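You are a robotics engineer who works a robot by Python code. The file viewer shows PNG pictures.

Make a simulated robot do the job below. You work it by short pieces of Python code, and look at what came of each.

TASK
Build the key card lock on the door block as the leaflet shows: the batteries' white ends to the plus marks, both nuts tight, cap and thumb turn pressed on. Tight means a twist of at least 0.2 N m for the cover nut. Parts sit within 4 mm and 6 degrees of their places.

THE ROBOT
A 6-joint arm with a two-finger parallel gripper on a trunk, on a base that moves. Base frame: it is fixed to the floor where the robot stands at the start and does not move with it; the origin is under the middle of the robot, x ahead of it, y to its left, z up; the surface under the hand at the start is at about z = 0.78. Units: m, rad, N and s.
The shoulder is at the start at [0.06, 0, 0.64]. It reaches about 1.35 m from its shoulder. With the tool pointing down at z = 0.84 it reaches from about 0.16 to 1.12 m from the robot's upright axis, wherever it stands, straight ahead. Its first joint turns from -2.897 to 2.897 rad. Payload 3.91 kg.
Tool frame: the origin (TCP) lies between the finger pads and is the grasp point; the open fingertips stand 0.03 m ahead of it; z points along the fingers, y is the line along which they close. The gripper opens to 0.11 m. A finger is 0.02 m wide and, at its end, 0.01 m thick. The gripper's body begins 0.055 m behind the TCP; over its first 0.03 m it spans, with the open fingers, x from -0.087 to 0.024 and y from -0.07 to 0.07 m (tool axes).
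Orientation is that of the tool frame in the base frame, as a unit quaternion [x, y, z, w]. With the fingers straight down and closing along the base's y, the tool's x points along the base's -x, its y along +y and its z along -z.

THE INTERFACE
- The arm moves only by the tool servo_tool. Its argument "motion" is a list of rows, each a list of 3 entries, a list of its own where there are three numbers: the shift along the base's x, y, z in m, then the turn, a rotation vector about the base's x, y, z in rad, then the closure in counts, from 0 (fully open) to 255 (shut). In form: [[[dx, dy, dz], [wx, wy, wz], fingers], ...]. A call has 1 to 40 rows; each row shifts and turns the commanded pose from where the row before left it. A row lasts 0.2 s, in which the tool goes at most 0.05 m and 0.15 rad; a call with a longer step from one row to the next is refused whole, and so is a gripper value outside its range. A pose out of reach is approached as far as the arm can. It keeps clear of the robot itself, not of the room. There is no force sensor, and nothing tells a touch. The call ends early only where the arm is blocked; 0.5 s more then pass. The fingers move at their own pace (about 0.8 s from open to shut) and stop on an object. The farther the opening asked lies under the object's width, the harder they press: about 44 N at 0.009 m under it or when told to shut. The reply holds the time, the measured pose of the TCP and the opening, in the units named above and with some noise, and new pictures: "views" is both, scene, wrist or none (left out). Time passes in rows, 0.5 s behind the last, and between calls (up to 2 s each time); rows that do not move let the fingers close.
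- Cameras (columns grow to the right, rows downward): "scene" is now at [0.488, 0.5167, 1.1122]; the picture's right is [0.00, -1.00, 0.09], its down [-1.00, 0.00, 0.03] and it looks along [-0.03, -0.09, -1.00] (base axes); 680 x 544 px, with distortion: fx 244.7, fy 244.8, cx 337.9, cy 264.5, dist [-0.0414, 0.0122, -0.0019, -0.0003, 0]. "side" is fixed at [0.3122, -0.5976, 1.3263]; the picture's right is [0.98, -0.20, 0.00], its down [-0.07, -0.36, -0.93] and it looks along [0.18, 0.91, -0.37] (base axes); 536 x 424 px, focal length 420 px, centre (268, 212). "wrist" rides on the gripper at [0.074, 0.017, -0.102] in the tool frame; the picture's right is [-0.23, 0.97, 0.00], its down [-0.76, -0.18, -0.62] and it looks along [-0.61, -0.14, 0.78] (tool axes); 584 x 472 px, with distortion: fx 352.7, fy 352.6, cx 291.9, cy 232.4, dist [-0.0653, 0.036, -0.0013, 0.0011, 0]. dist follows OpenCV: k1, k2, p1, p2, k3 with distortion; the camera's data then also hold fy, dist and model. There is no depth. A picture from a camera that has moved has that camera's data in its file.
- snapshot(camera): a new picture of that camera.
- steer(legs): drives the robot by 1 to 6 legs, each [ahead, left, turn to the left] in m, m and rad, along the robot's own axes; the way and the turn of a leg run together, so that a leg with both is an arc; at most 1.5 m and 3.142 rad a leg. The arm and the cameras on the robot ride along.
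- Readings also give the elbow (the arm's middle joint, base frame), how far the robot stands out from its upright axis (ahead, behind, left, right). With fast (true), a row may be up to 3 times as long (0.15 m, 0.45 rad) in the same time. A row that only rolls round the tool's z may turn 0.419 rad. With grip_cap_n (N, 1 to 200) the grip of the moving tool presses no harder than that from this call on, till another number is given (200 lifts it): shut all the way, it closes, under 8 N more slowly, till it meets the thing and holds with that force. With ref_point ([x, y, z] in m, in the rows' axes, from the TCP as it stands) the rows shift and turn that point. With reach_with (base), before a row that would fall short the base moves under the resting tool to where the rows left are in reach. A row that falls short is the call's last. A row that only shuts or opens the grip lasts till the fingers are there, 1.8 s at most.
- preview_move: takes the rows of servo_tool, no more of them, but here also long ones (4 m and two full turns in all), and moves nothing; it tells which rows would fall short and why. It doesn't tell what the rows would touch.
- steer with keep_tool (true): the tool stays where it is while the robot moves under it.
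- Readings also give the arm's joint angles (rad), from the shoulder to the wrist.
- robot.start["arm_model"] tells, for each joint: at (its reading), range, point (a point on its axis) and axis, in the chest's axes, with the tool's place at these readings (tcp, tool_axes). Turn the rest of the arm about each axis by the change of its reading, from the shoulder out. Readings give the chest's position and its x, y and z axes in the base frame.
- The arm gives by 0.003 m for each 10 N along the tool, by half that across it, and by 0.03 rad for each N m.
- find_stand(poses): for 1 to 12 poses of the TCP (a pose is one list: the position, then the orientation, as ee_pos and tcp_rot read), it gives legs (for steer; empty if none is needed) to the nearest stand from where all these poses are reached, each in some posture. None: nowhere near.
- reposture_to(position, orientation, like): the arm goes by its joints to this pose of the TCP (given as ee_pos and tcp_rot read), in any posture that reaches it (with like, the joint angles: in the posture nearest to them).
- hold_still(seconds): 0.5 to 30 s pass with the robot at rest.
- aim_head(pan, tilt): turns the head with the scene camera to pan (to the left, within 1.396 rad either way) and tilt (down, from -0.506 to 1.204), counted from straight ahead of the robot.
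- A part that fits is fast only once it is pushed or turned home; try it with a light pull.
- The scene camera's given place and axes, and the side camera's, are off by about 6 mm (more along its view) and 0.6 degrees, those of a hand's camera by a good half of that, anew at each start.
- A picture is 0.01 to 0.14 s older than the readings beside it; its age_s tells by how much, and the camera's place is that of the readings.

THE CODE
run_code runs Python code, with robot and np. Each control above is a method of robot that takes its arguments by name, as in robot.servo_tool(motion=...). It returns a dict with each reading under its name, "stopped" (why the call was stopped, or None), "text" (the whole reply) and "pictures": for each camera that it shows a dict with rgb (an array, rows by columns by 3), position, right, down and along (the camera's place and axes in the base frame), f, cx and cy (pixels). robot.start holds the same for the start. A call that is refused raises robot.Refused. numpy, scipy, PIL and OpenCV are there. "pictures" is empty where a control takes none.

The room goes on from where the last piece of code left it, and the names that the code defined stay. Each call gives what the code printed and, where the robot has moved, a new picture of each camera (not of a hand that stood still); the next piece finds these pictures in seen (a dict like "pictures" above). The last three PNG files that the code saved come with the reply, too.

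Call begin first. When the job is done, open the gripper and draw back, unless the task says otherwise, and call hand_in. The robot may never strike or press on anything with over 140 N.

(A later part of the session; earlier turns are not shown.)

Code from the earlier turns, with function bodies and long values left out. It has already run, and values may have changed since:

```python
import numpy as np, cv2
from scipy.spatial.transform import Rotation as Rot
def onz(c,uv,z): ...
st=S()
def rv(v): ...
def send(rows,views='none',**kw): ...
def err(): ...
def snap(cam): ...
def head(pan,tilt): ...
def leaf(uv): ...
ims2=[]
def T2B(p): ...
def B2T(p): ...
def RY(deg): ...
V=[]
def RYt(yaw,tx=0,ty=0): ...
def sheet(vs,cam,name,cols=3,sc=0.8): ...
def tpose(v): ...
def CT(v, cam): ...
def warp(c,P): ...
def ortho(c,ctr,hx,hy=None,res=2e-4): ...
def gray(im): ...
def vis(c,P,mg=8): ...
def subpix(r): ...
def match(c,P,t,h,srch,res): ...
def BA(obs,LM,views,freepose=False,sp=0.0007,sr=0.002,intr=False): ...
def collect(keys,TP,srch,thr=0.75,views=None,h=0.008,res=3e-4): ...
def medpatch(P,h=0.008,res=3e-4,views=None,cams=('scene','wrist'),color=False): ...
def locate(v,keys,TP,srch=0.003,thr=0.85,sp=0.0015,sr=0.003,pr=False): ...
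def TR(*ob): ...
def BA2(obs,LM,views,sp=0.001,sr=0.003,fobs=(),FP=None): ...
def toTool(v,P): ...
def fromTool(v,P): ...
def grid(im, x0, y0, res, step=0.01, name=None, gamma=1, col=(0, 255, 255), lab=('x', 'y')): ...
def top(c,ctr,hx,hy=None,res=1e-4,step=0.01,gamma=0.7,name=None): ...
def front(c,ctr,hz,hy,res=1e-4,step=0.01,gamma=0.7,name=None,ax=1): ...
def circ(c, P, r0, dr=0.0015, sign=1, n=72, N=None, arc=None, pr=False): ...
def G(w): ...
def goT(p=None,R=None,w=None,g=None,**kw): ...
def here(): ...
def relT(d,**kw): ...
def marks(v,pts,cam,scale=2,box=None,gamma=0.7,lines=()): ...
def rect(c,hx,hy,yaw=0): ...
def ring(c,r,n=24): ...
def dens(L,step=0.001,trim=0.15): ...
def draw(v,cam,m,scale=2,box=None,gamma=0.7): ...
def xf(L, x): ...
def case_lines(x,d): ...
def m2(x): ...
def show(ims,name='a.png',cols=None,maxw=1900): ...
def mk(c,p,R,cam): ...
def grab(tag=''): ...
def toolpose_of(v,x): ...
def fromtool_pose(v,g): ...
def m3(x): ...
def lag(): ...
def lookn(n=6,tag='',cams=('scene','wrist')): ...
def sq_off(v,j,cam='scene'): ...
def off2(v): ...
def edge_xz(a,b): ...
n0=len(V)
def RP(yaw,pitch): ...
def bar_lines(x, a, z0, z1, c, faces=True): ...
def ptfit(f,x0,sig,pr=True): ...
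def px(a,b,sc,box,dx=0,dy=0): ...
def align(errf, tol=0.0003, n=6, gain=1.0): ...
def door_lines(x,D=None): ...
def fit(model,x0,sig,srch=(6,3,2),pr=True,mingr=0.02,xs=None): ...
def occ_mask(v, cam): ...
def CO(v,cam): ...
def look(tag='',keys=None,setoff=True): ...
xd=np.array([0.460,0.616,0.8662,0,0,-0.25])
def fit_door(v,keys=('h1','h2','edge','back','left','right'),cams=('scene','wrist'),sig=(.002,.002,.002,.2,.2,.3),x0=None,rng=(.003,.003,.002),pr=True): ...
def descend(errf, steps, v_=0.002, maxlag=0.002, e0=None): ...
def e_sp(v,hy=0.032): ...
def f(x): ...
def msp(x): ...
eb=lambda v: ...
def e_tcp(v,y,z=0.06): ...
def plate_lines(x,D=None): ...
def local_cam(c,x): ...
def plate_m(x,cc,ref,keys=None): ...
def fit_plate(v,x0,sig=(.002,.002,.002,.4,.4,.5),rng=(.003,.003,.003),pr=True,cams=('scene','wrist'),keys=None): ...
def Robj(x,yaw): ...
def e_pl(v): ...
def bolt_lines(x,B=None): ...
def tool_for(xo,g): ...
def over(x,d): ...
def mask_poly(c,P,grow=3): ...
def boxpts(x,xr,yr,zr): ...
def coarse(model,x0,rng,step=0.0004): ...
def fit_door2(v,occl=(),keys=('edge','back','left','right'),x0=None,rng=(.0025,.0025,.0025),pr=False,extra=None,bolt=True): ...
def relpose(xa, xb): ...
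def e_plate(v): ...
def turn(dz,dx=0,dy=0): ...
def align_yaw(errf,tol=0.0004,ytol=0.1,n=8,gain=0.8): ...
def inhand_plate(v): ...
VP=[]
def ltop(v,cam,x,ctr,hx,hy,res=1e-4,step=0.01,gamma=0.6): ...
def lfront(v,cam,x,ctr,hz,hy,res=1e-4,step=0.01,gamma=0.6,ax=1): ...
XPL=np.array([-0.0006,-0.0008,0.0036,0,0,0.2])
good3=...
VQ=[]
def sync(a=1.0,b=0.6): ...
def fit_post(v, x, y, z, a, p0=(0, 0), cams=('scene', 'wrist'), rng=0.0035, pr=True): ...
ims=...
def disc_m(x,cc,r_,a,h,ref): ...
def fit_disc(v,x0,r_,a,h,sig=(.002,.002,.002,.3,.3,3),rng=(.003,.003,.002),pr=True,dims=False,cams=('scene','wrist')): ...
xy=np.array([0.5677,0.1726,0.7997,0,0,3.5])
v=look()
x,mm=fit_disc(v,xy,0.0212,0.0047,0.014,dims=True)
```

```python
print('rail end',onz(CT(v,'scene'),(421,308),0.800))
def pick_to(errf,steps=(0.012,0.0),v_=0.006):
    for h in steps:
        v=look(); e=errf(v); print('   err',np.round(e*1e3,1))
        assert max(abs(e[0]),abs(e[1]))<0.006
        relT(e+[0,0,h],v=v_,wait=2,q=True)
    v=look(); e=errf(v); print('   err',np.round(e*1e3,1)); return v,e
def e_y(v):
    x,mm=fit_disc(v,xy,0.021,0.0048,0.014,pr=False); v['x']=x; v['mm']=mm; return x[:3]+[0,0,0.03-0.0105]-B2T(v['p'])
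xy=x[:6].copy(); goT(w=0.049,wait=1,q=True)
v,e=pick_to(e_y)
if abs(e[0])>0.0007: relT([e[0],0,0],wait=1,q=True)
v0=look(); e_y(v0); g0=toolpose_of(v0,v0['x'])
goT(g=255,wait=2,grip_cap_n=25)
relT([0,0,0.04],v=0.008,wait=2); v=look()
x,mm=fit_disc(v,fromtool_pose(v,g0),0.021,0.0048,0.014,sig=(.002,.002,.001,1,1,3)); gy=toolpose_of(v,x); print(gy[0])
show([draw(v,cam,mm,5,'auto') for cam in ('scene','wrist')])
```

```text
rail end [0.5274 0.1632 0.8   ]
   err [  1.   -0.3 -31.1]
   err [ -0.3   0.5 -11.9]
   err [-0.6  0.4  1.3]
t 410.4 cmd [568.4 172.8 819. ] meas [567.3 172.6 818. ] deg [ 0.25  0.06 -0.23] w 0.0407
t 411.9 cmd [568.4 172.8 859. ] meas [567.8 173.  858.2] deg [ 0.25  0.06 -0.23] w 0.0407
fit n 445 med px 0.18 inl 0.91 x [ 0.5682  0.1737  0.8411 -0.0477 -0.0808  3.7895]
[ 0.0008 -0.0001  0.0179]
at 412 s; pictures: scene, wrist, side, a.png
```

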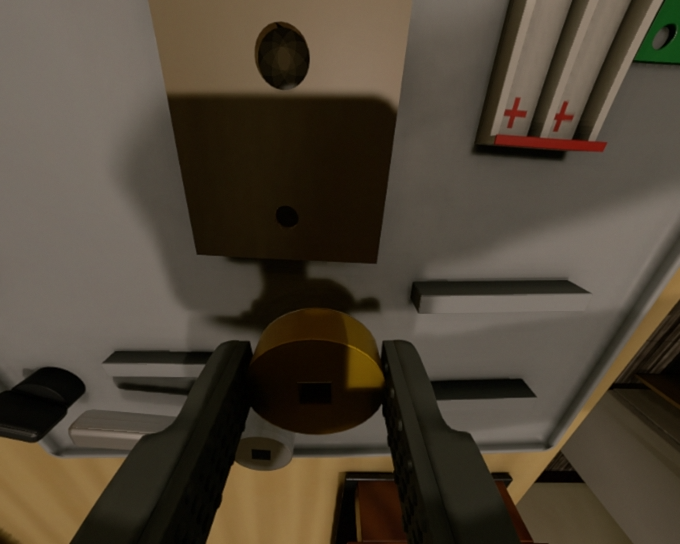

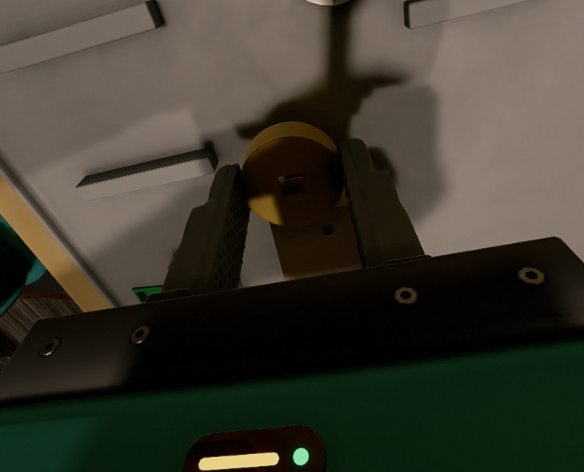

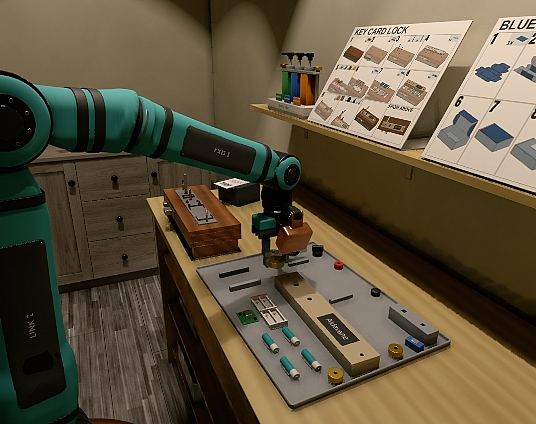

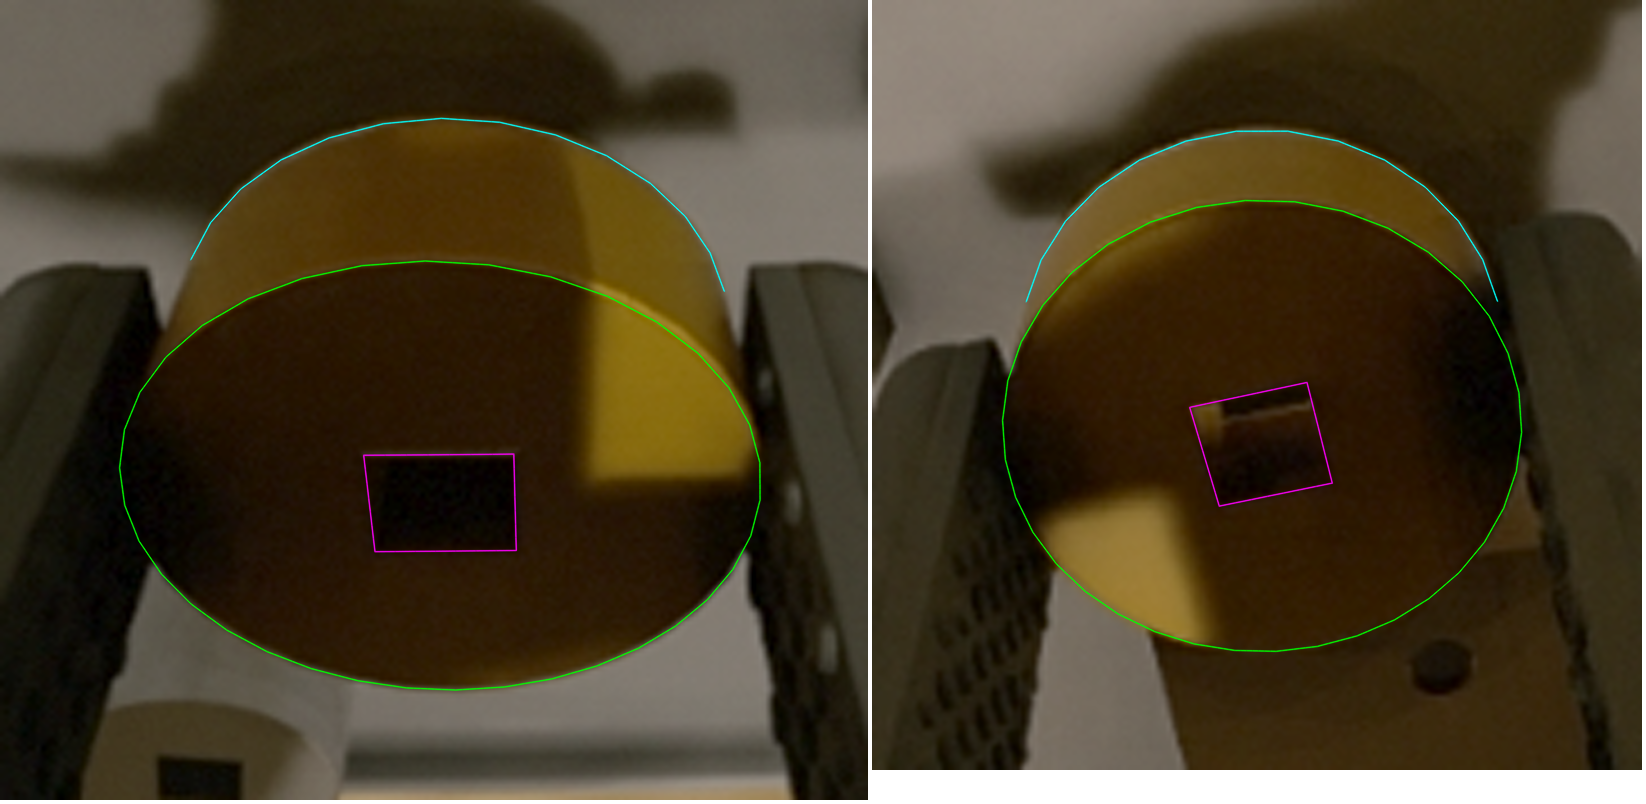

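```python
def compose(xa,xb):  # b given in a's frame
    return np.r_[xf([xb[:3]],xa)[0],np.degrees(Rot.from_matrix(rv(np.radians(xa[3:6]))@rv(np.radians(xb[3:6]))).as_rotvec())]
def ex_plate(x,cc): return plate_m(compose(x,XPL),cc,compose(xd,XPL),keys=('far','near','left','right'))
def cylpts(x,r_,z0,z1): return np.vstack([xf(ring([0,0,z],r_),x) for z in (z0,z1)])
def make_err(g,target,occ,extra=ex_plate,verbose=False):
    # target: the part's wanted pose in the door's frame
    def f(v):
        xo=fromtool_pose(v,g); x,mm=fit_door2(v,occ(xo),extra=extra,x0=st.xd,rng=(.003,.003,.004)); v['mm']=mm; v['xd']=x; v['xo']=xo; st.xd=np.r_[x[:3],xd[3:]]
        r_=relpose(xo,compose(x,target)); v['rel']=r_; v['fq']=fit.q
        if verbose or fit.q[2]<0.75: print('   rot',np.round(r_[3:],2),'q',np.round(fit.q,2))
        return -r_[:3]
    return f
def carry(g,target,h,via=1.03):
    p,R=tool_for(compose(xd,target+np.array([0,0,h,0,0,0])),g); a=here()
    goT([min(a[0],0.66),a[1],max(a[2],0.93)],wait=0,q=True)
    goT([0.55,0.25,max(via,p[2])],R,wait=0,v=0.035,ws=0.12,q=True)
    goT([p[0],p[1],max(via,p[2]+0.01)],R,wait=1,v=0.035,q=True); sync()
    goT(p,R,wait=2,v=0.012); st.xd=xd+np.array([0,0.001,0.001,0,0,0])
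def views(v,mm=(),sc=(1.4,1.6),gamma=0.55):
    show([draw(v,'scene',list(v.get('mm',[]))+list(mm),sc[0],None,gamma),draw(v,'wrist',list(v.get('mm',[]))+list(mm),sc[1],(0,0,584,330),gamma)])
ty=np.array([0.0004,0.0322,0.0036+0.014,0,0,0.5])
carry(gy,ty,0.082)
ey=make_err(gy,ty,lambda xo:[cylpts(xo,0.0215,0,-0.014)],verbose=True)
v,e,ok=align(ey,tol=0.0008)
relT([e[0],e[1],e[2]+0.072],v=0.004,wait=2)
v,e,ok=align(ey,tol=0.00045,gain=0.7)
cc=[CT(v,c) for c in ('scene','wrist')]; xs=compose(v['xd'],np.array([0.0003,0.0322,0.0715,0,0,0.5]))
views(v,[q for c in cc for q in bar_lines(xs,0.004,-0.068,-0.003,c)])
```

```text
t 418.9 cmd [460.7 647.3 983.7] meas [461.8 648.4 984.1] deg [ 0.09 -0.25 -0.13] w 0.0407
   rot [ 0.12 -0.49  0.05] q [544.     0.12   0.98]
   err mm [  0.93  -0.1  -79.5 ]
   rot [ 0.04 -0.42  0.03] q [546.     0.14   0.98]
   err mm [ -0.31   0.05 -79.9 ]
t 421.2 cmd [461.3 647.3 975.8] meas [461.3 648.  975.7] deg [-0.07 -0.23 -0.13] w 0.0407
   rot [ 0.03 -0.35  0.01] q [524.     0.16   0.95]
   err mm [ -0.01   0.04 -72.12]
at 421 s; pictures: scene, wrist, side, a.png
```

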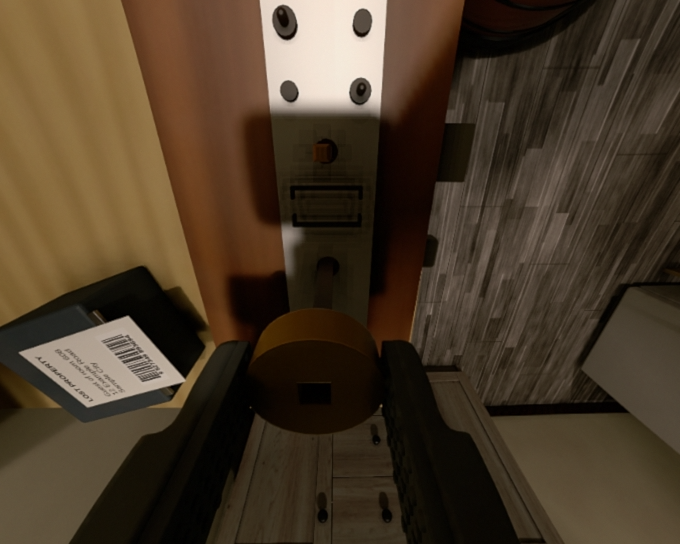

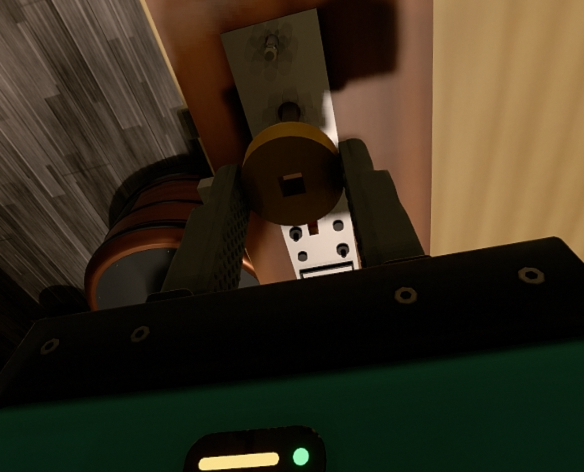

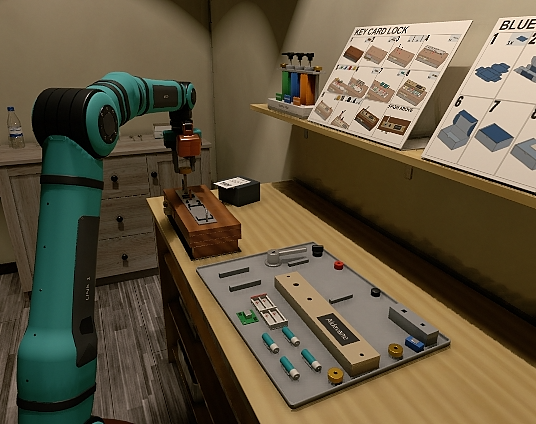

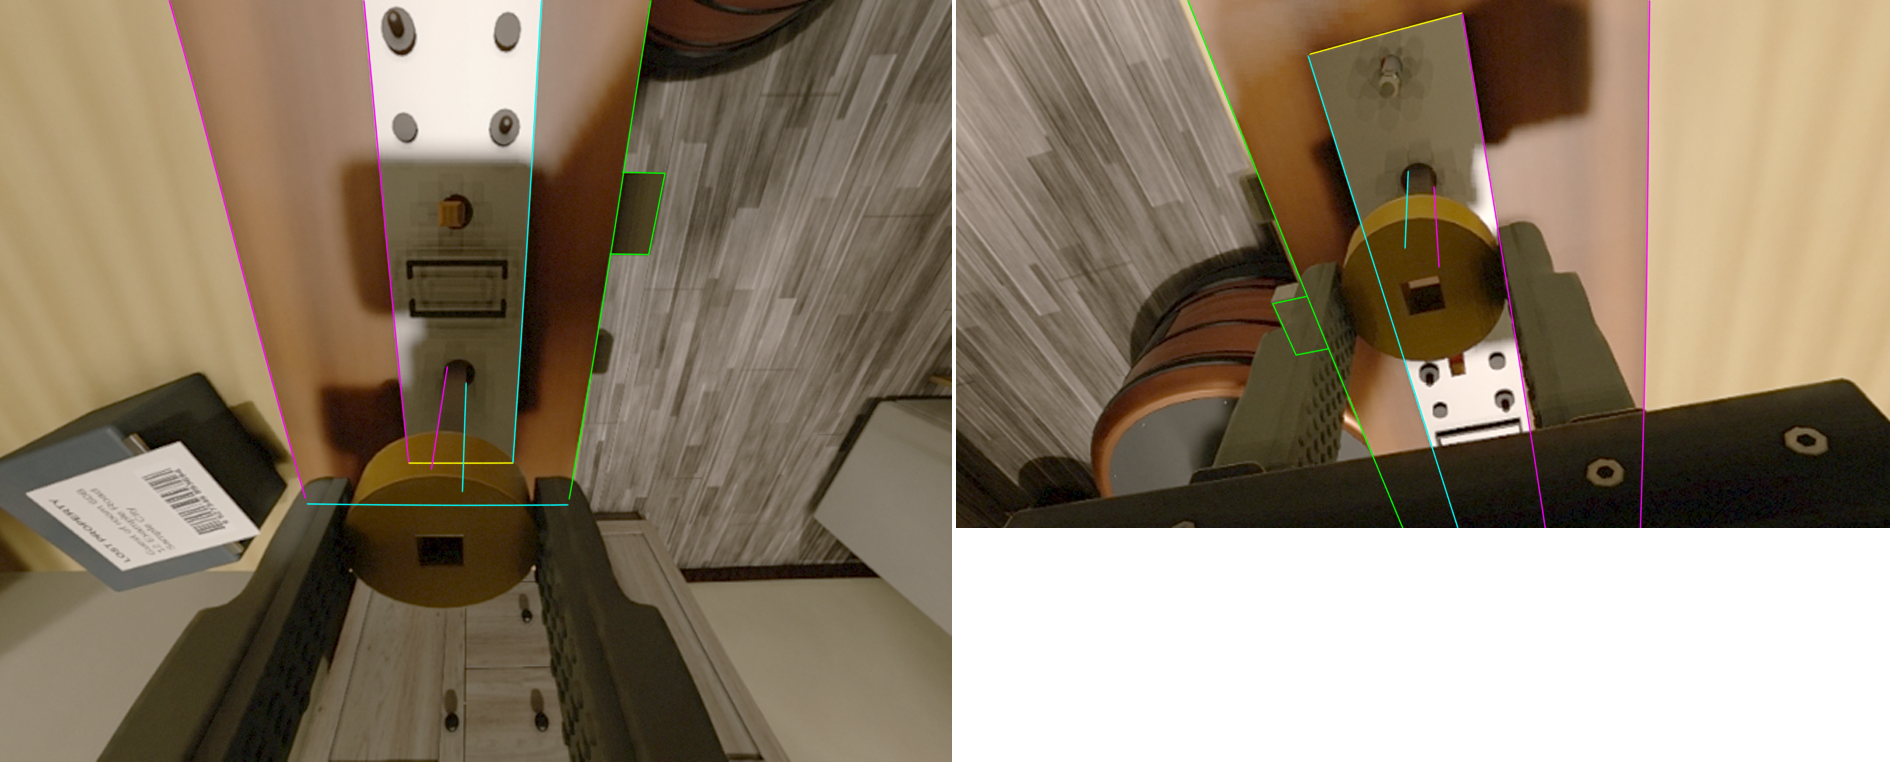

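```python
def descend(errf,steps,v_=0.002,maxlag=0.0022,lat=0.6,chk=None):
    v=look(); e=errf(v); z=e[2]
    for d in steps:
        if d is None: d=-e[2]+0.0003
        relT([lat*e[0],lat*e[1],-d],v=max(v_,d/6),wait=2,q=True); z+=d; v=look(); e=errf(v); lg=z-e[2]
        print('   down %.1f: err mm'%(d*1e3),np.round(np.array(e)*1e3,2),'lag %.1f'%(lg*1e3),'w',v['w'])
        if chk and not chk(v): print('   PART MOVED'); return v,e,False
        if lg>maxlag: print('   BLOCKED'); return v,e,False
        z=0.5*(z+e[2])
    return v,e,True
def chk_disc(g,r_,a,h):
    def f(v):
        x0=fromtool_pose(v,g); x,mm=fit_disc(v,x0,r_,a,h,sig=(.001,.001,.002,3,3,3),rng=(0,0,.003),pr=False); q=relpose(x,x0); v['mh']=mm
        bad=abs(q[2])>0.001 or max(abs(q[3:5]))>2.5
        if bad: print('   in hand',np.round(q[:3]*1e3,1),np.round(q[3:],1))
        return not bad
    return f
ey=make_err(gy,ty,lambda xo:[cylpts(xo,0.0215,0,-0.014)])
v,e,ok=descend(ey,[0.007,0.004,0.008,0.015,0.015,0.015,0.005,None],chk=chk_disc(gy,0.021,0.0048,0.014))
views(v,v['mh'])
```

```text
down 7.0: err mm [ -0.23  -0.13 -64.9 ] lag -0.2 w 0.0407
   down 4.0: err mm [ -0.63   0.15 -60.56] lag -0.5 w 0.0407
   down 8.0: err mm [  1.1    0.4  -52.07] lag -0.7 w 0.0407
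   down 15.0: err mm [ -0.72  -0.46 -37.3 ] lag -0.1 w 0.0407
code47:26: RuntimeWarning: invalid value encountered in cast
  if 'occ' in c: ok&=c['occ'][np.clip(uv[:,1].astype(int),0,H-1),np.clip(uv[:,0].astype(int),0,Wd-1)]>0
   down 15.0: err mm [  0.31  -0.11 -23.3 ] lag 0.9 w 0.0407
   down 15.0: err mm [-0.02  0.19 -8.18] lag 0.3 w 0.0407
   down 5.0: err mm [-0.16 -0.39 -3.33] lag 0.3 w 0.0407
   down 3.6: err mm [ 0.45 -0.29 -0.24] lag 0.7 w 0.0407
code25:36: RuntimeWarning: invalid value encountered in cast
  cv2.polylines(im,[np.round(f(L)*16).astype(np.int32)],False,[(0,255,0),(255,0,255),(0,255,255),(255,255,0)][j%4],1,cv2.LINE_AA,4)
at 436 s; pictures: scene, wrist, side, a.png
```

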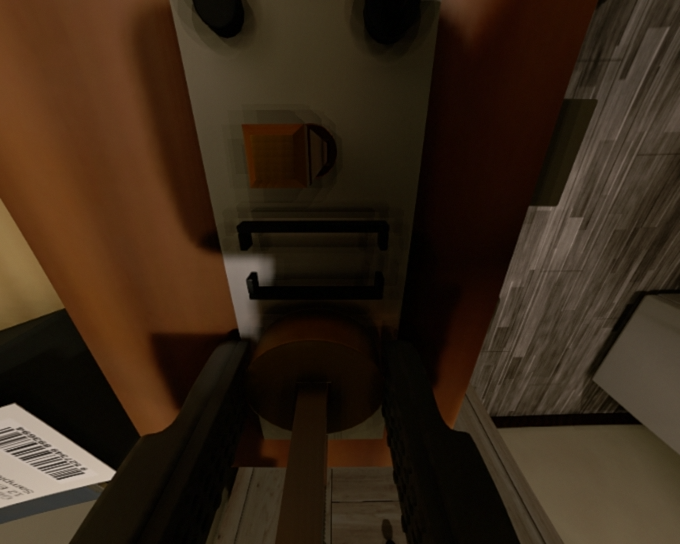

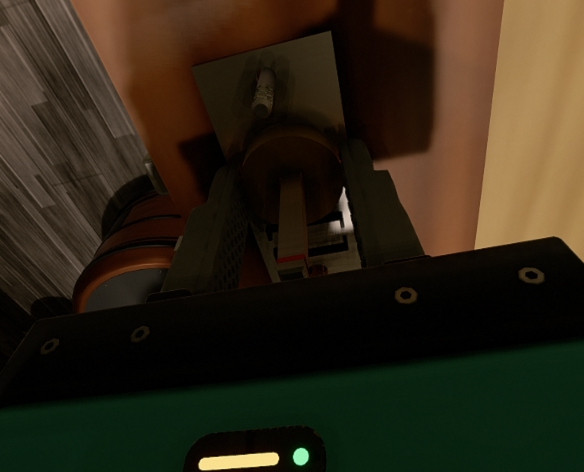

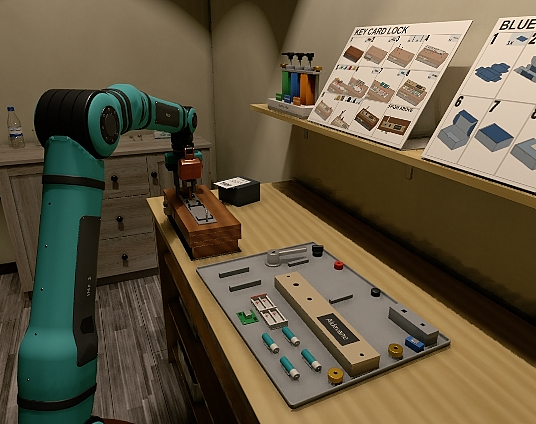

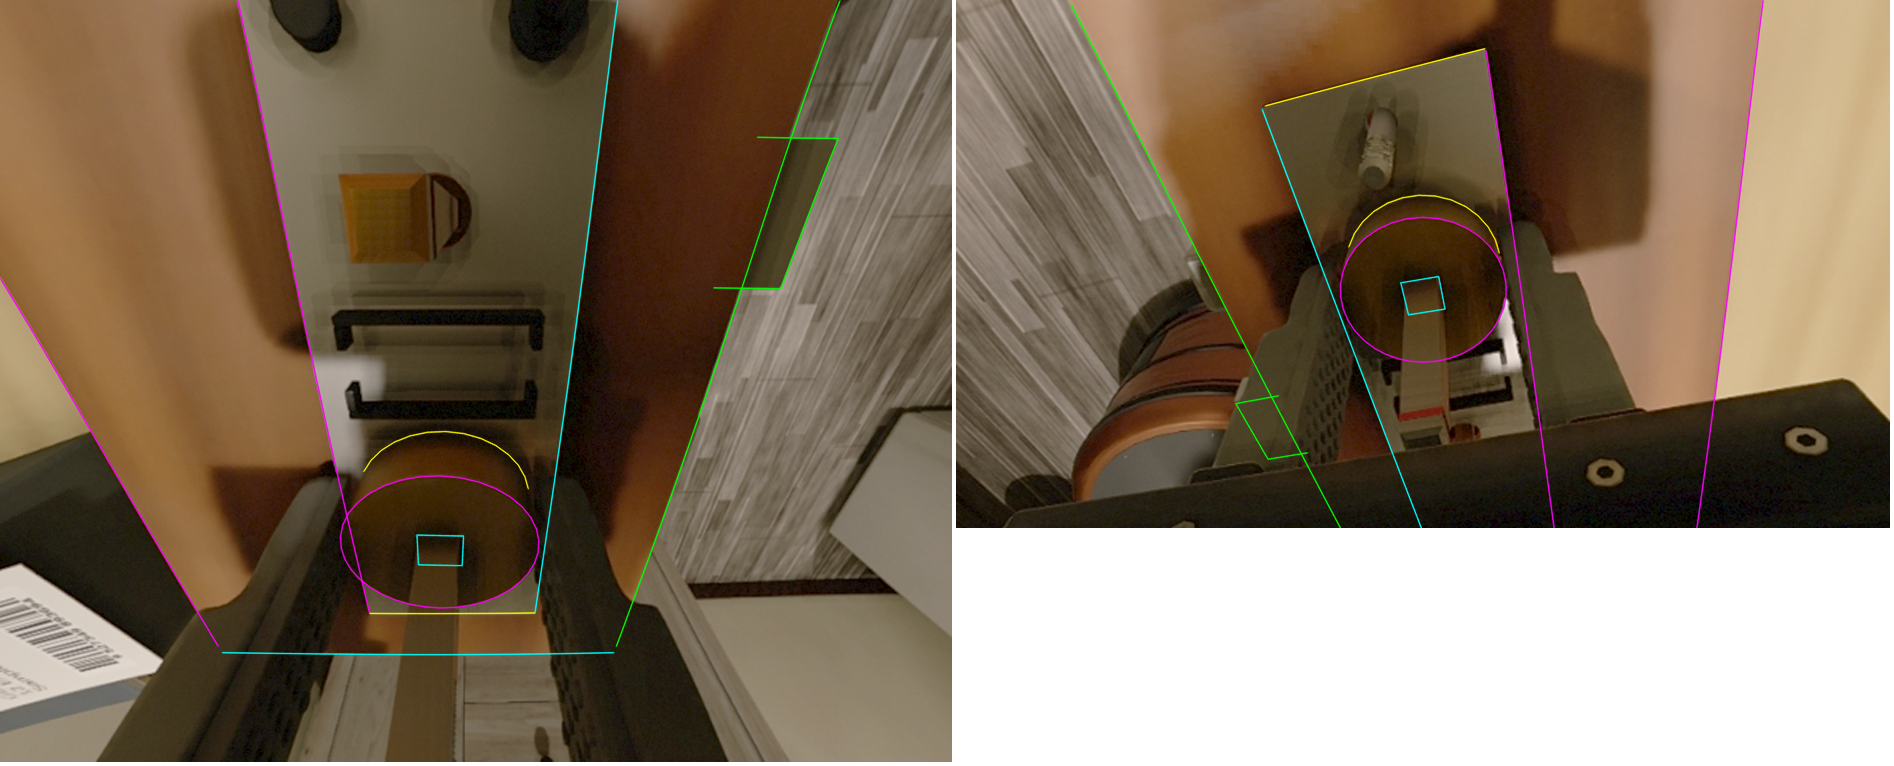

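```python
import warnings; warnings.filterwarnings('ignore')
relT([0,0,-0.0005],wait=1,q=True); goT(w=0.052,wait=2); relT([0,0,0.115],v=0.015,wait=0)
def box_m(x,cc,hx,hy,h,ref,extra=()):
    out=[]
    for c in cc:
        C=local_cam(c,ref); out.append((c,xf(rect([0,0,0],hx,hy),x)))
        for L in extra: out.append((c,xf(L,x)))
        if h:
            if abs(C[0])>hx+0.01: s_=np.sign(C[0]); out.append((c,xf([[s_*hx,hy,-h],[s_*hx,-hy,-h]],x)))
            if abs(C[1])>hy+0.01: s_=np.sign(C[1]); out.append((c,xf([[hx,s_*hy,-h],[-hx,s_*hy,-h]],x)))
    return out
def fit_box(v,x0,hx,hy,h,sig=(.002,.002,.002,.3,.3,3),rng=(.003,.003,.002),pr=True,dims=False,extra=()):
    cc=[CO(v,cam) for cam in ('scene','wrist')]
    m=lambda x:box_m(x[:6],cc,*(x[6:] if dims else (hx,hy,h)),x0,extra)
    x=coarse(m,np.r_[x0,[hx,hy,h] if dims else []],rng,0.0005); x=fit(m,x,list(sig)+([.0005,.0005,.002] if dims else []),srch=(3,2,2),pr=pr); return x,m(x)
goT([0.55,0.25,1.0],RY(-30),wait=0,q=True,v=0.04)
goT([0.64,-0.15,0.90],RY(12),w=0.040,wait=1,q=True,v=0.04); sync()
goT([0.7055,-0.163,0.86],RY(12),wait=2,v=0.012); v=look()
xb=np.array([0.7057,-0.1633,0.806,0,0,12.3]); lab=[rect([0,0,0],0.0046,0.0066)]
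x,mm=fit_box(v,xb,0.0075,0.015,0.02,dims=True,extra=lab,rng=(.003,.003,.004))
show([draw(v,cam,mm,6,'auto') for cam in ('scene','wrist')])
```

```text
t 437.5 cmd [461.1 647.1 902.7] meas [463.1 648.6 903.1] deg [-0.07 -0.23 -0.13] w 0.0527
t 439.7 cmd [ 461.1  647.1 1017.7] meas [ 463.   647.5 1017.9] deg [-0.05 -0.07 -0.13] w 0.0527
t 448.1 cmd [ 705.5 -163.   860. ] meas [ 705.8 -162.9  861. ] deg [0.23 0.   0.01] w 0.04
fit n 329 med px 0.25 inl 0.73 x [ 0.7065 -0.1649  0.8023 -0.0592  0.0069 12.2446  0.0067  0.0153  0.0207]
at 448 s; pictures: scene, wrist, side, a.png
```

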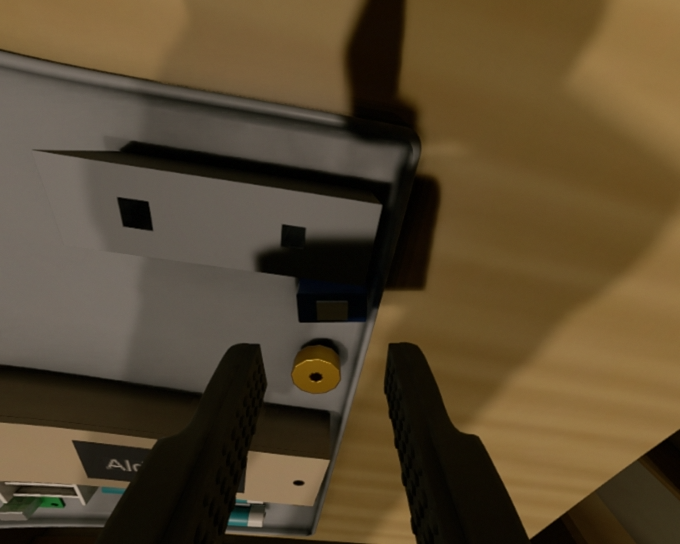

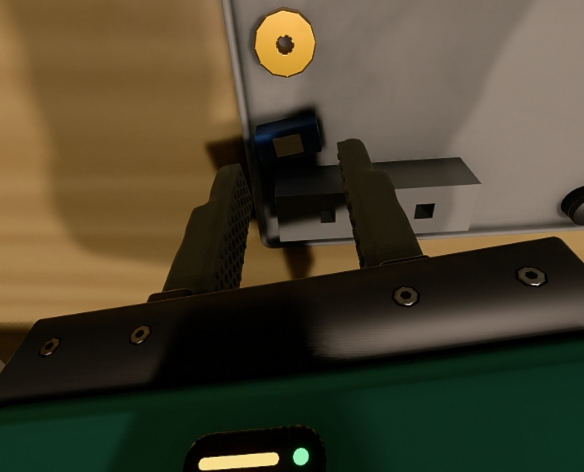

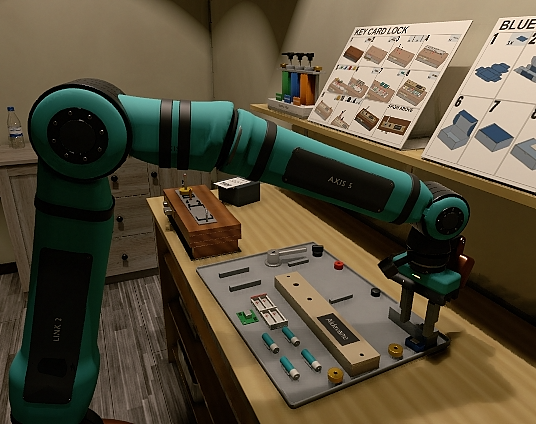

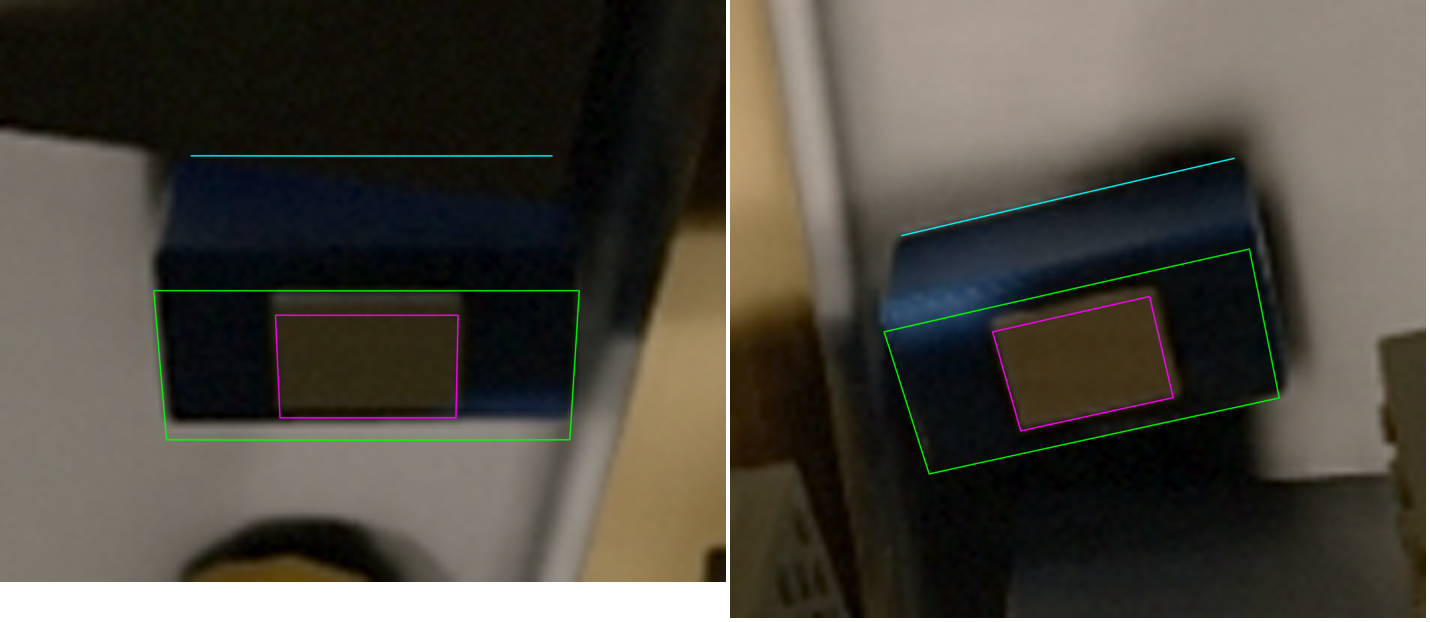

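```python
def motor_m(x,cc,D,ref):
    hx,hy,dz,h=D; out=[]
    for c in cc:
        C=local_cam(c,ref); out.append((c,xf(rect([0,0,0],0.0048,0.007),x))); out.append((c,xf(rect([0,0,-dz],hx,hy),x)))
        if abs(C[0])>hx+0.01: s_=np.sign(C[0]); out.append((c,xf([[s_*hx,hy,-h],[s_*hx,-hy,-h]],x)))
    return out
xb=np.array([0.7065,-0.1645,0.8025,0,0,12.3])
for vv in [VQ[3],V[n0] if 0 else v]:
    cc=[CO(vv,c) for c in ('scene','wrist')]; m=lambda x:motor_m(x[:6],cc,x[6:],xb)
    x=coarse(m,np.r_[xb,0.0075,0.016,0.002,0.0165],(.002,.002,.002),0.0004); x=fit(m,x,[.002,.002,.002,.2,.2,2,.0005,.0007,.001,.001],srch=(3,2,2))
MD=x[6:].copy(); xb=x[:6].copy()
i=len(V)-1
print('rim corner'); TR((i,'scene',(418,143)),(i,'wrist',(262,243)))
show([draw(v,cam,m(x),6,'auto') for cam in ('scene','wrist')]+[top(CT(VQ[3],'scene'),[0.708,-0.168,0.792],0.028,res=8e-5)])
```

```text
fit n 323 med px 0.22 inl 0.86 x [ 0.7056 -0.1635  0.8019 -0.0404 -0.1062 12.8907  0.0073  0.0155  0.0021  0.0169]
fit n 358 med px 0.23 inl 0.86 x [ 0.7068 -0.1648  0.8003  0.0369  0.0304 12.4868  0.0079  0.0158  0.0012  0.016 ]
rim corner
[ 0.7798 -0.1829  0.7896] [[0.9, -0.0], [0.5, -0.2]]
at 448 s; pictures: a.png
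```

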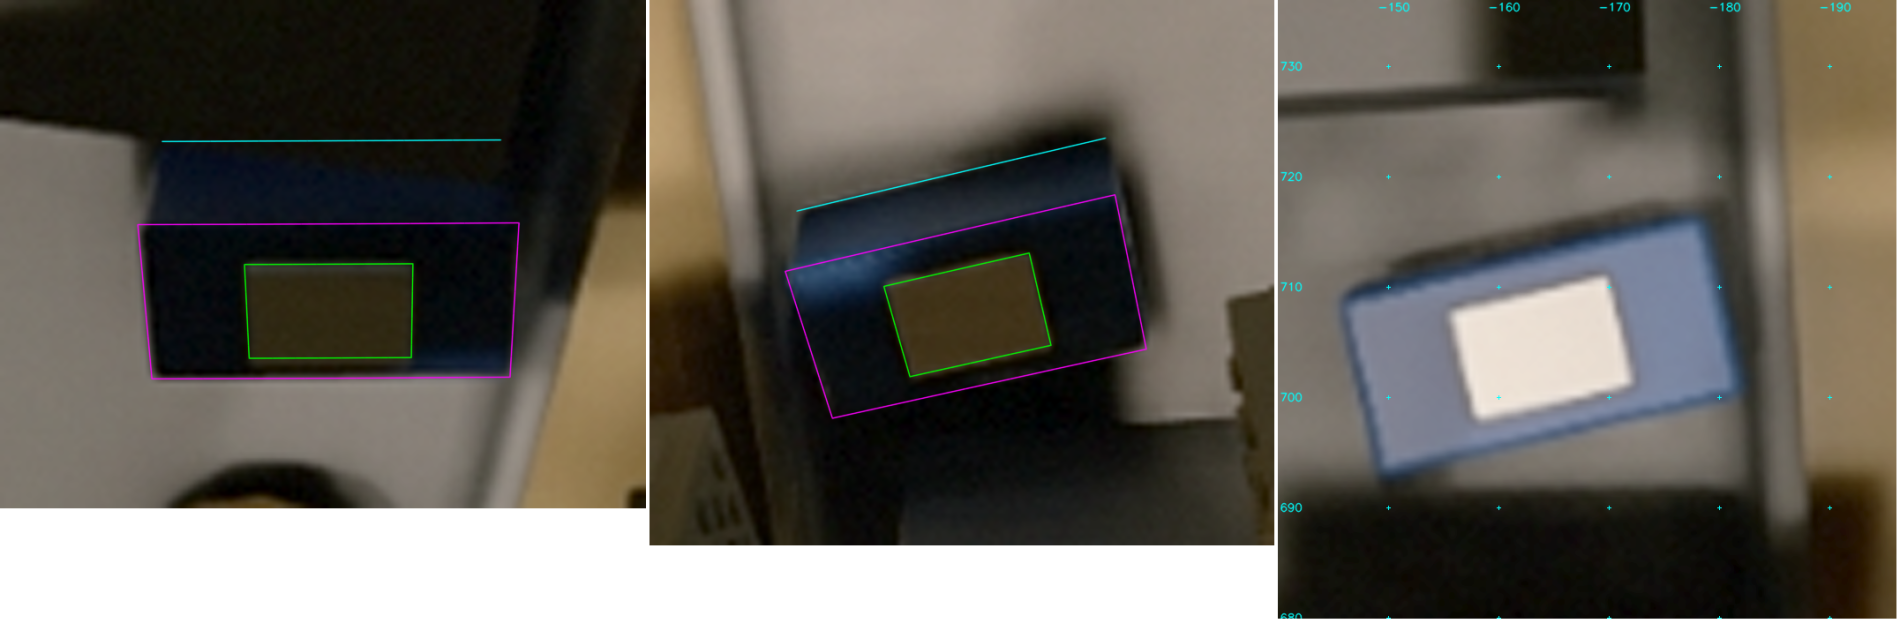

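```python
MD=np.array([0.0076,0.0157,0.0015,0.016])
def fit_motor(v,x0,sig=(.002,.002,.002,.2,.2,2),rng=(.002,.002,.002),pr=False):
    cc=[CO(v,c) for c in ('scene','wrist')]; m=lambda x:motor_m(x,cc,MD,x0)
    x=coarse(m,x0,rng,0.0004); x=fit(m,x,sig,srch=(3,2,2),pr=pr); return x,m(x)
def e_b(v):
    x,mm=fit_motor(v,xb); v['x']=x; v['mm']=mm; return x[:3]+[0,0,0.0218]-B2T(v['p'])
v,e=pick_to(e_b)
g0=toolpose_of(v,v['x'])
if abs(e[1])>0.0007 or e[2]<-0.001: relT(e,wait=1,q=True); v=look(); print(e_b(v)); g0=toolpose_of(v,v['x'])
goT(g=255,wait=2,grip_cap_n=25)
relT([0,0,0.035],v=0.006,wait=0); goT([0.655,-0.10,0.87],wait=2); v=look()
x,mm=fit_motor(v,fromtool_pose(v,g0),sig=(.002,.002,.001,1,2,2),pr=True); gb=toolpose_of(v,x); print(gb[0],g0[0])
show([draw(v,cam,mm,5,'auto') for cam in ('scene','wrist')])
```

```text
err [  1.1  -1.8 -37.7]
   err [ -0.9  -0.2 -10.3]
   err [-0.5  0.   0.2]
t 453.1 cmd [ 705.7 -165.   824. ] meas [ 706.8 -165.1  824.1] deg [0.11 0.11 0.01] w 0.0308
t 454.8 cmd [ 705.7 -165.   859. ] meas [ 705.8 -165.5  859.3] deg [0.11 0.11 0.01] w 0.0308
t 456.2 cmd [ 655. -100.  870.] meas [656.6 -99.5 872.4] deg [0.11 0.11 0.01] w 0.0308
fit n 280 med px 0.51 inl 0.61 x [ 0.6548 -0.1002  0.8488 -0.0465 -0.4618 12.2324]
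[ 0.0002 -0.0002  0.0212] [0.0005 0.     0.0216]
at 456 s; pictures: scene, wrist, side, a.png
```

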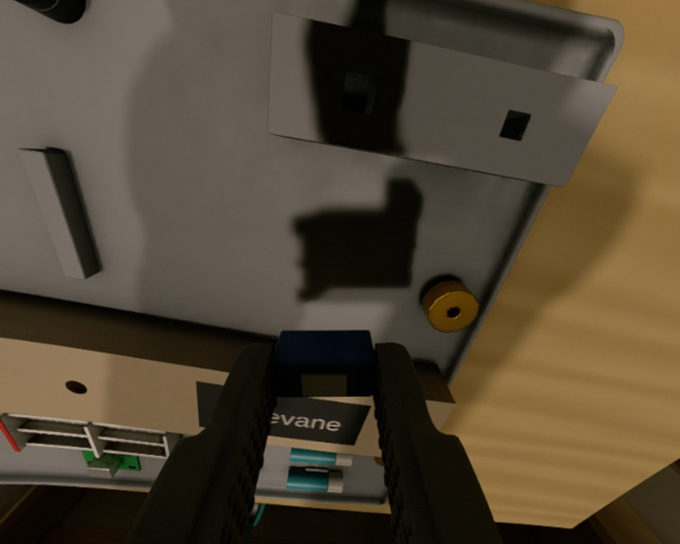

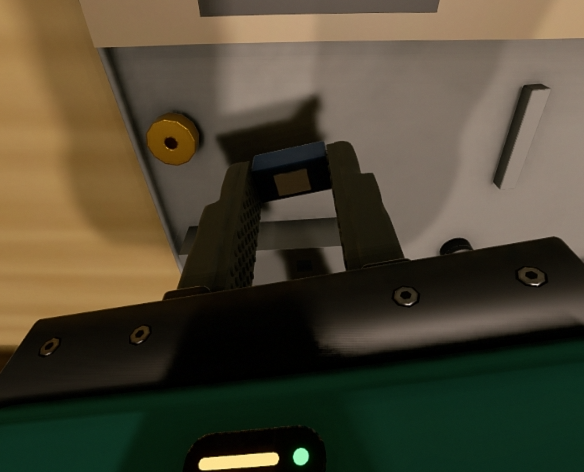

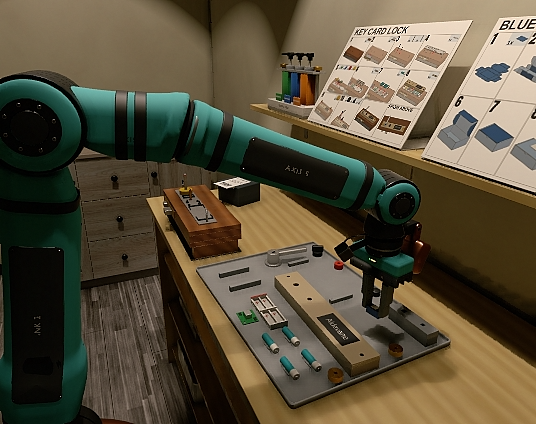

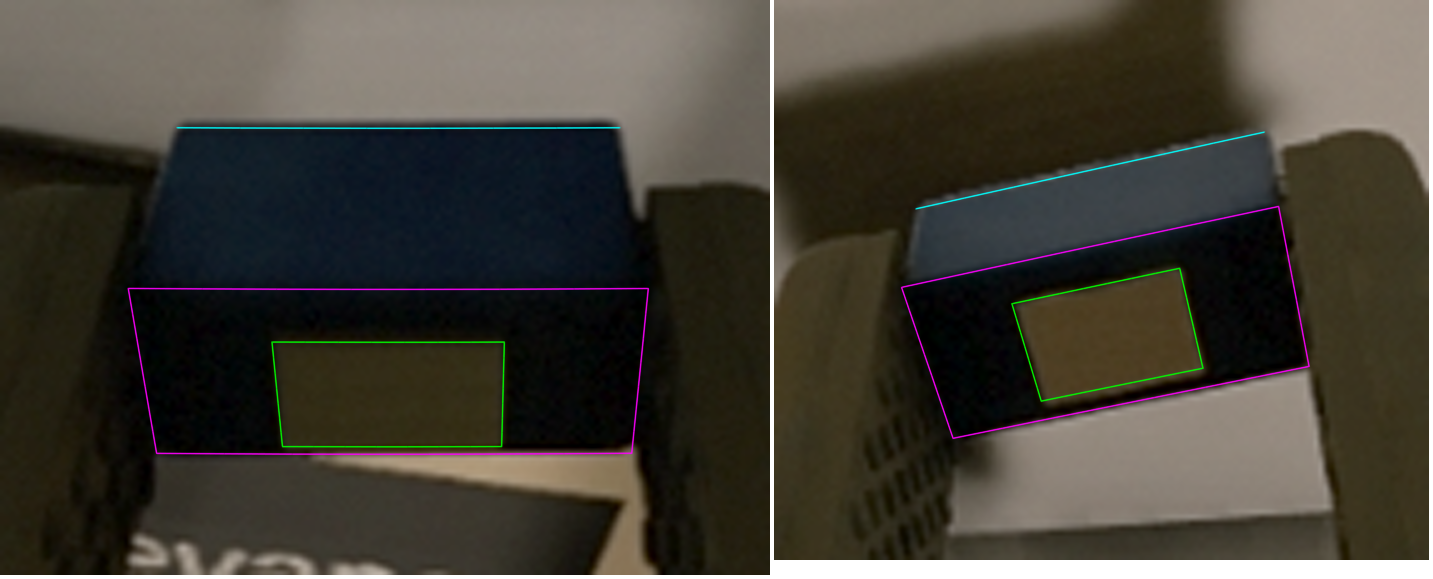

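```python
def nest_m(xp_,cc,N,seg,ref):
    cx,cy,a,b,t,h=N; out=[]
    for c in cc:
        C=local_cam(c,ref)-[cx,cy,0]
        for s_ in (1,-1):   # walls across the plate, at y=cy+s*b
            zi=0 if s_*C[1]<b else h; zo=h if s_*C[1]<b+t else 0
            out+=[(c,xf([[cx-a+0.002,cy+s_*b,zi],[cx+a-0.002,cy+s_*b,zi]],xp_)),(c,xf([[cx-a+0.002,cy+s_*(b+t),zo],[cx+a-0.002,cy+s_*(b+t),zo]],xp_))]
            zi=0 if s_*C[0]<a else h; zo=h if s_*C[0]<a+t else 0
            for u in (1,-1):
                y0,y1=cy+u*(b-seg[0]),cy+u*(b-seg[1])
                out+=[(c,xf([[cx+s_*a,y0,zi],[cx+s_*a,y1,zi]],xp_)),(c,xf([[cx+s_*(a+t),y0,zo],[cx+s_*(a+t),y1,zo]],xp_))]
    return out
def fit_nest(vs,N0,seg):
    data=[(compose(v['xd'],XPL),[CO(v,c) for c in ('scene','wrist')]) for v in vs]
    m=lambda N:[q for xp_,cc in data for q in nest_m(xp_,cc,N,seg,xp_)]
    N=fit(m,N0,[.001,.001,.001,.001,.0005,.001],srch=(3,2,2)); return N,m(N)
for q in VP[:2]: fit_nest([q],[0,-0.0048,0.0172,0.009,0.0016,0.004],(0.001,0.004))
N1,mm1=fit_nest(VP[:2],[0,-0.0048,0.0172,0.009,0.0016,0.004],(0.001,0.004))
N2,mm2=fit_nest(VP[1:],[0,-0.1546,0.0207,0.0564,0.0016,0.004],(0.004,0.02))
N1,mm1=fit_nest(VP[1:2],N1,(0.001,0.004)); N2b,mm2=fit_nest(VP[2:],N2,(0.004,0.02))
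show([draw(VP[1],c,mm1,6,'auto') for c in ('scene','wrist')]+[draw(VP[2],c,mm2,4,'auto') for c in ('scene','wrist')],cols=2)
```

```text
fit n 264 med px 0.08 inl 0.94 x [ 0.0002 -0.0047  0.017   0.009   0.0017  0.005 ]
fit n 250 med px 0.16 inl 0.92 x [ 0.0002 -0.0045  0.0172  0.0092  0.0014  0.0051]
fit n 514 med px 0.23 inl 0.93 x [ 0.0001 -0.0046  0.0171  0.0091  0.0015  0.0052]
fit n 1085 med px 0.25 inl 0.88 x [ 0.0001 -0.1544  0.0208  0.0564  0.0013  0.0053]
fit n 251 med px 0.16 inl 0.91 x [ 0.0002 -0.0045  0.0172  0.0092  0.0014  0.0051]
fit n 543 med px 0.22 inl 0.88 x [ 0.0001 -0.1543  0.0208  0.0565  0.0013  0.0054]
at 456 s; pictures: a.png
```

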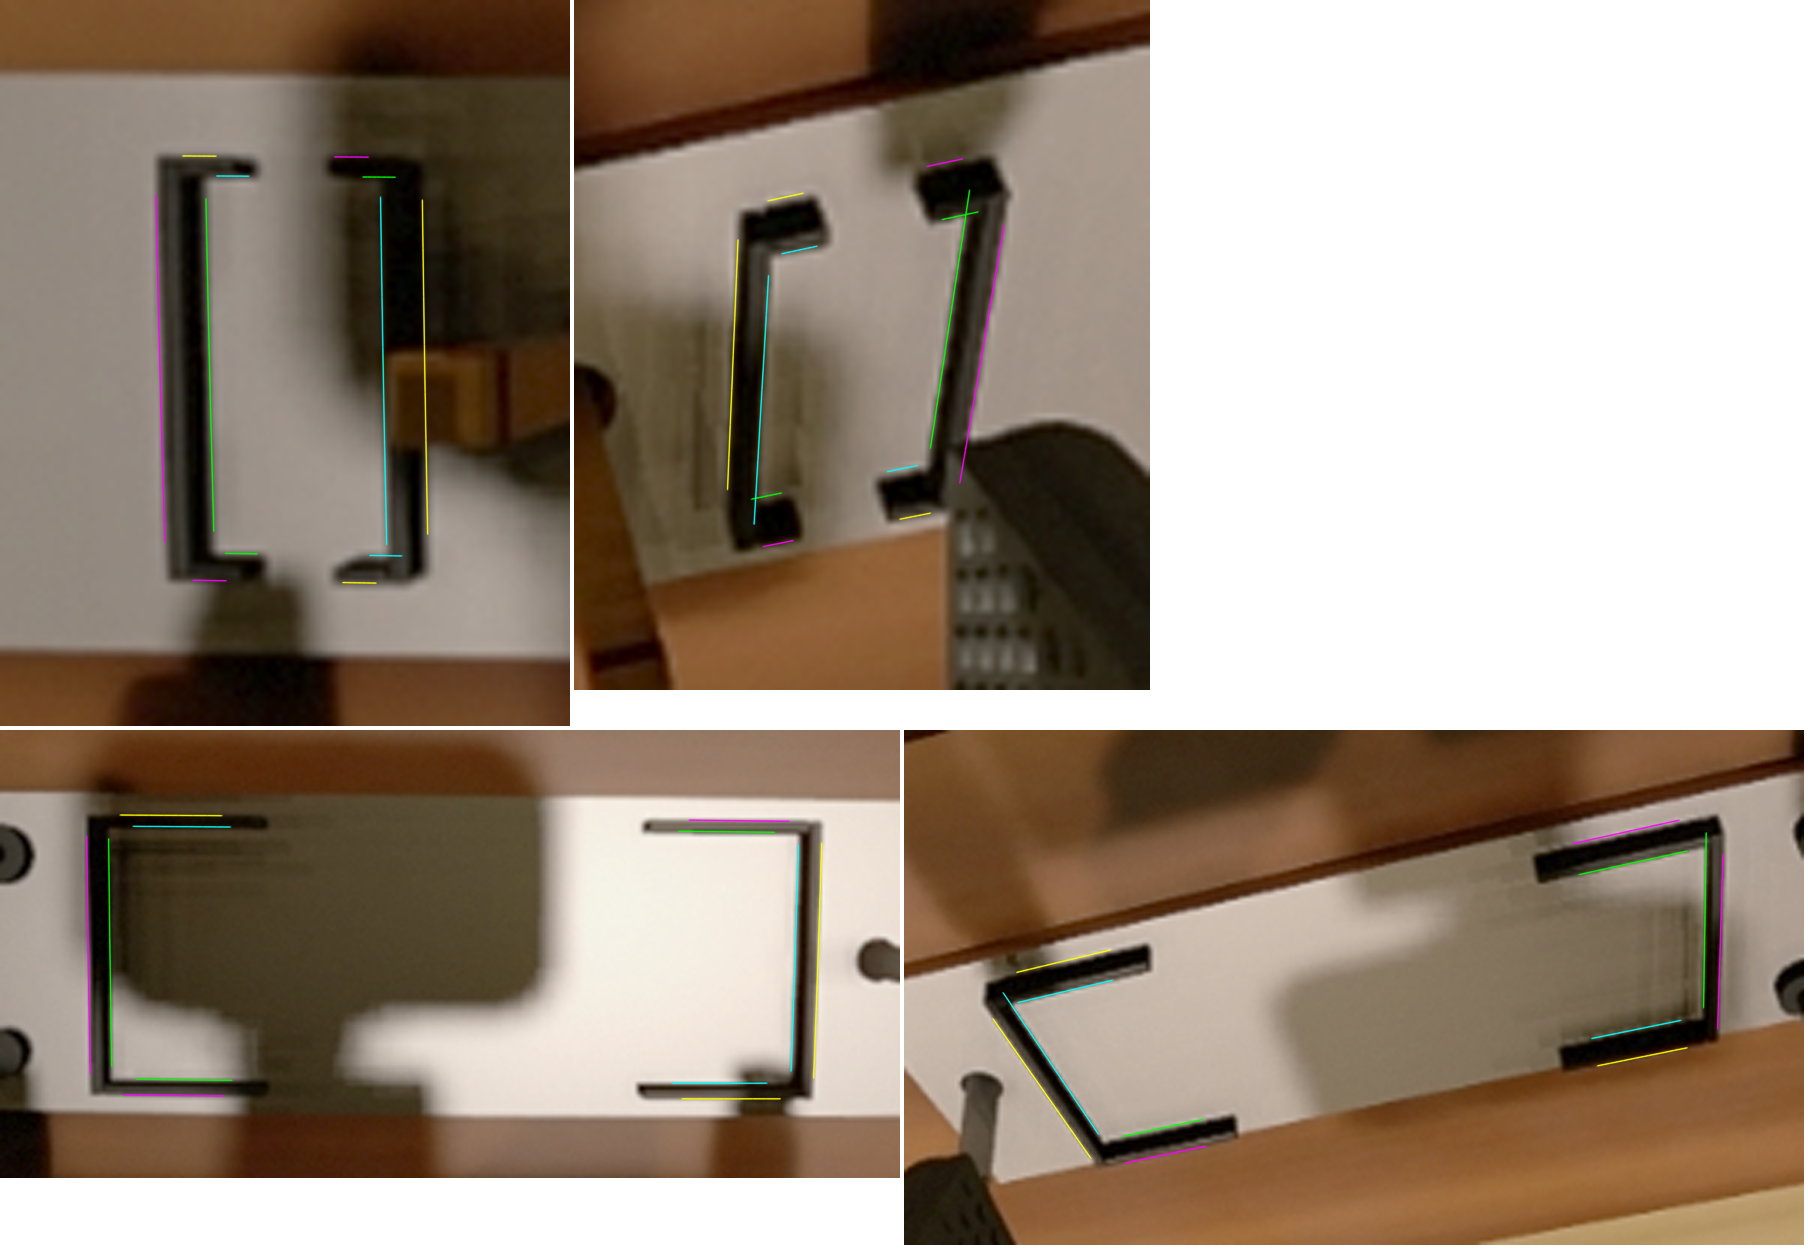

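```python
N1=np.array([0.0001,-0.0046,0.0171,0.0091,0.0015,0.0051]); N2=np.array([0.0001,-0.1544,0.0208,0.0564,0.0014,0.0052])
def ex_nests(which):
    def f(x,cc):
        xp_=compose(x,XPL); ref=compose(xd,XPL); out=ex_plate(x,cc)
        if 1 in which: out+=nest_m(xp_,cc,N1,(0.001,0.004),ref)
        if 2 in which: out+=nest_m(xp_,cc,N2,(0.004,0.02),ref)
        return out
    return f
tb=compose(XPL,np.array([0.0001,-0.0046,0.016,0,0,-90]))
carry(gb,tb,0.03)
eb=make_err(gb,tb,lambda xo:[boxpts(xo,(-.008,.008),(-.016,.016),(0,-.0165))],extra=ex_nests([1,2]),verbose=True)
v,e,ok=align(eb,tol=0.0008)
relT([-e[1]*0+0,0,0],wait=0,q=True); print(e)
views(v)
```

```text
t 466.3 cmd [459.7 610.2 937. ] meas [458.3 609.3 937.5] deg [ 0.25 -0.02  0.04] w 0.0308
   rot [-0.08  0.17  0.16] q [825.     0.3    0.83]
   err mm [ -1.76   1.97 -28.49]
   rot [-0.06  0.17  0.16] q [804.     0.25   0.82]
   err mm [  0.79   3.56 -28.63]
   rot [-0.1   0.22  0.14] q [793.     0.25   0.81]
   err mm [  4.25   3.21 -28.28]
   rot [-0.03  0.17  0.16] q [785.     0.25   0.84]
   err mm [  7.29  -1.15 -27.69]
too far
[ 0.0073 -0.0012 -0.0277]
at 470 s; pictures: scene, wrist, side, a.png
```

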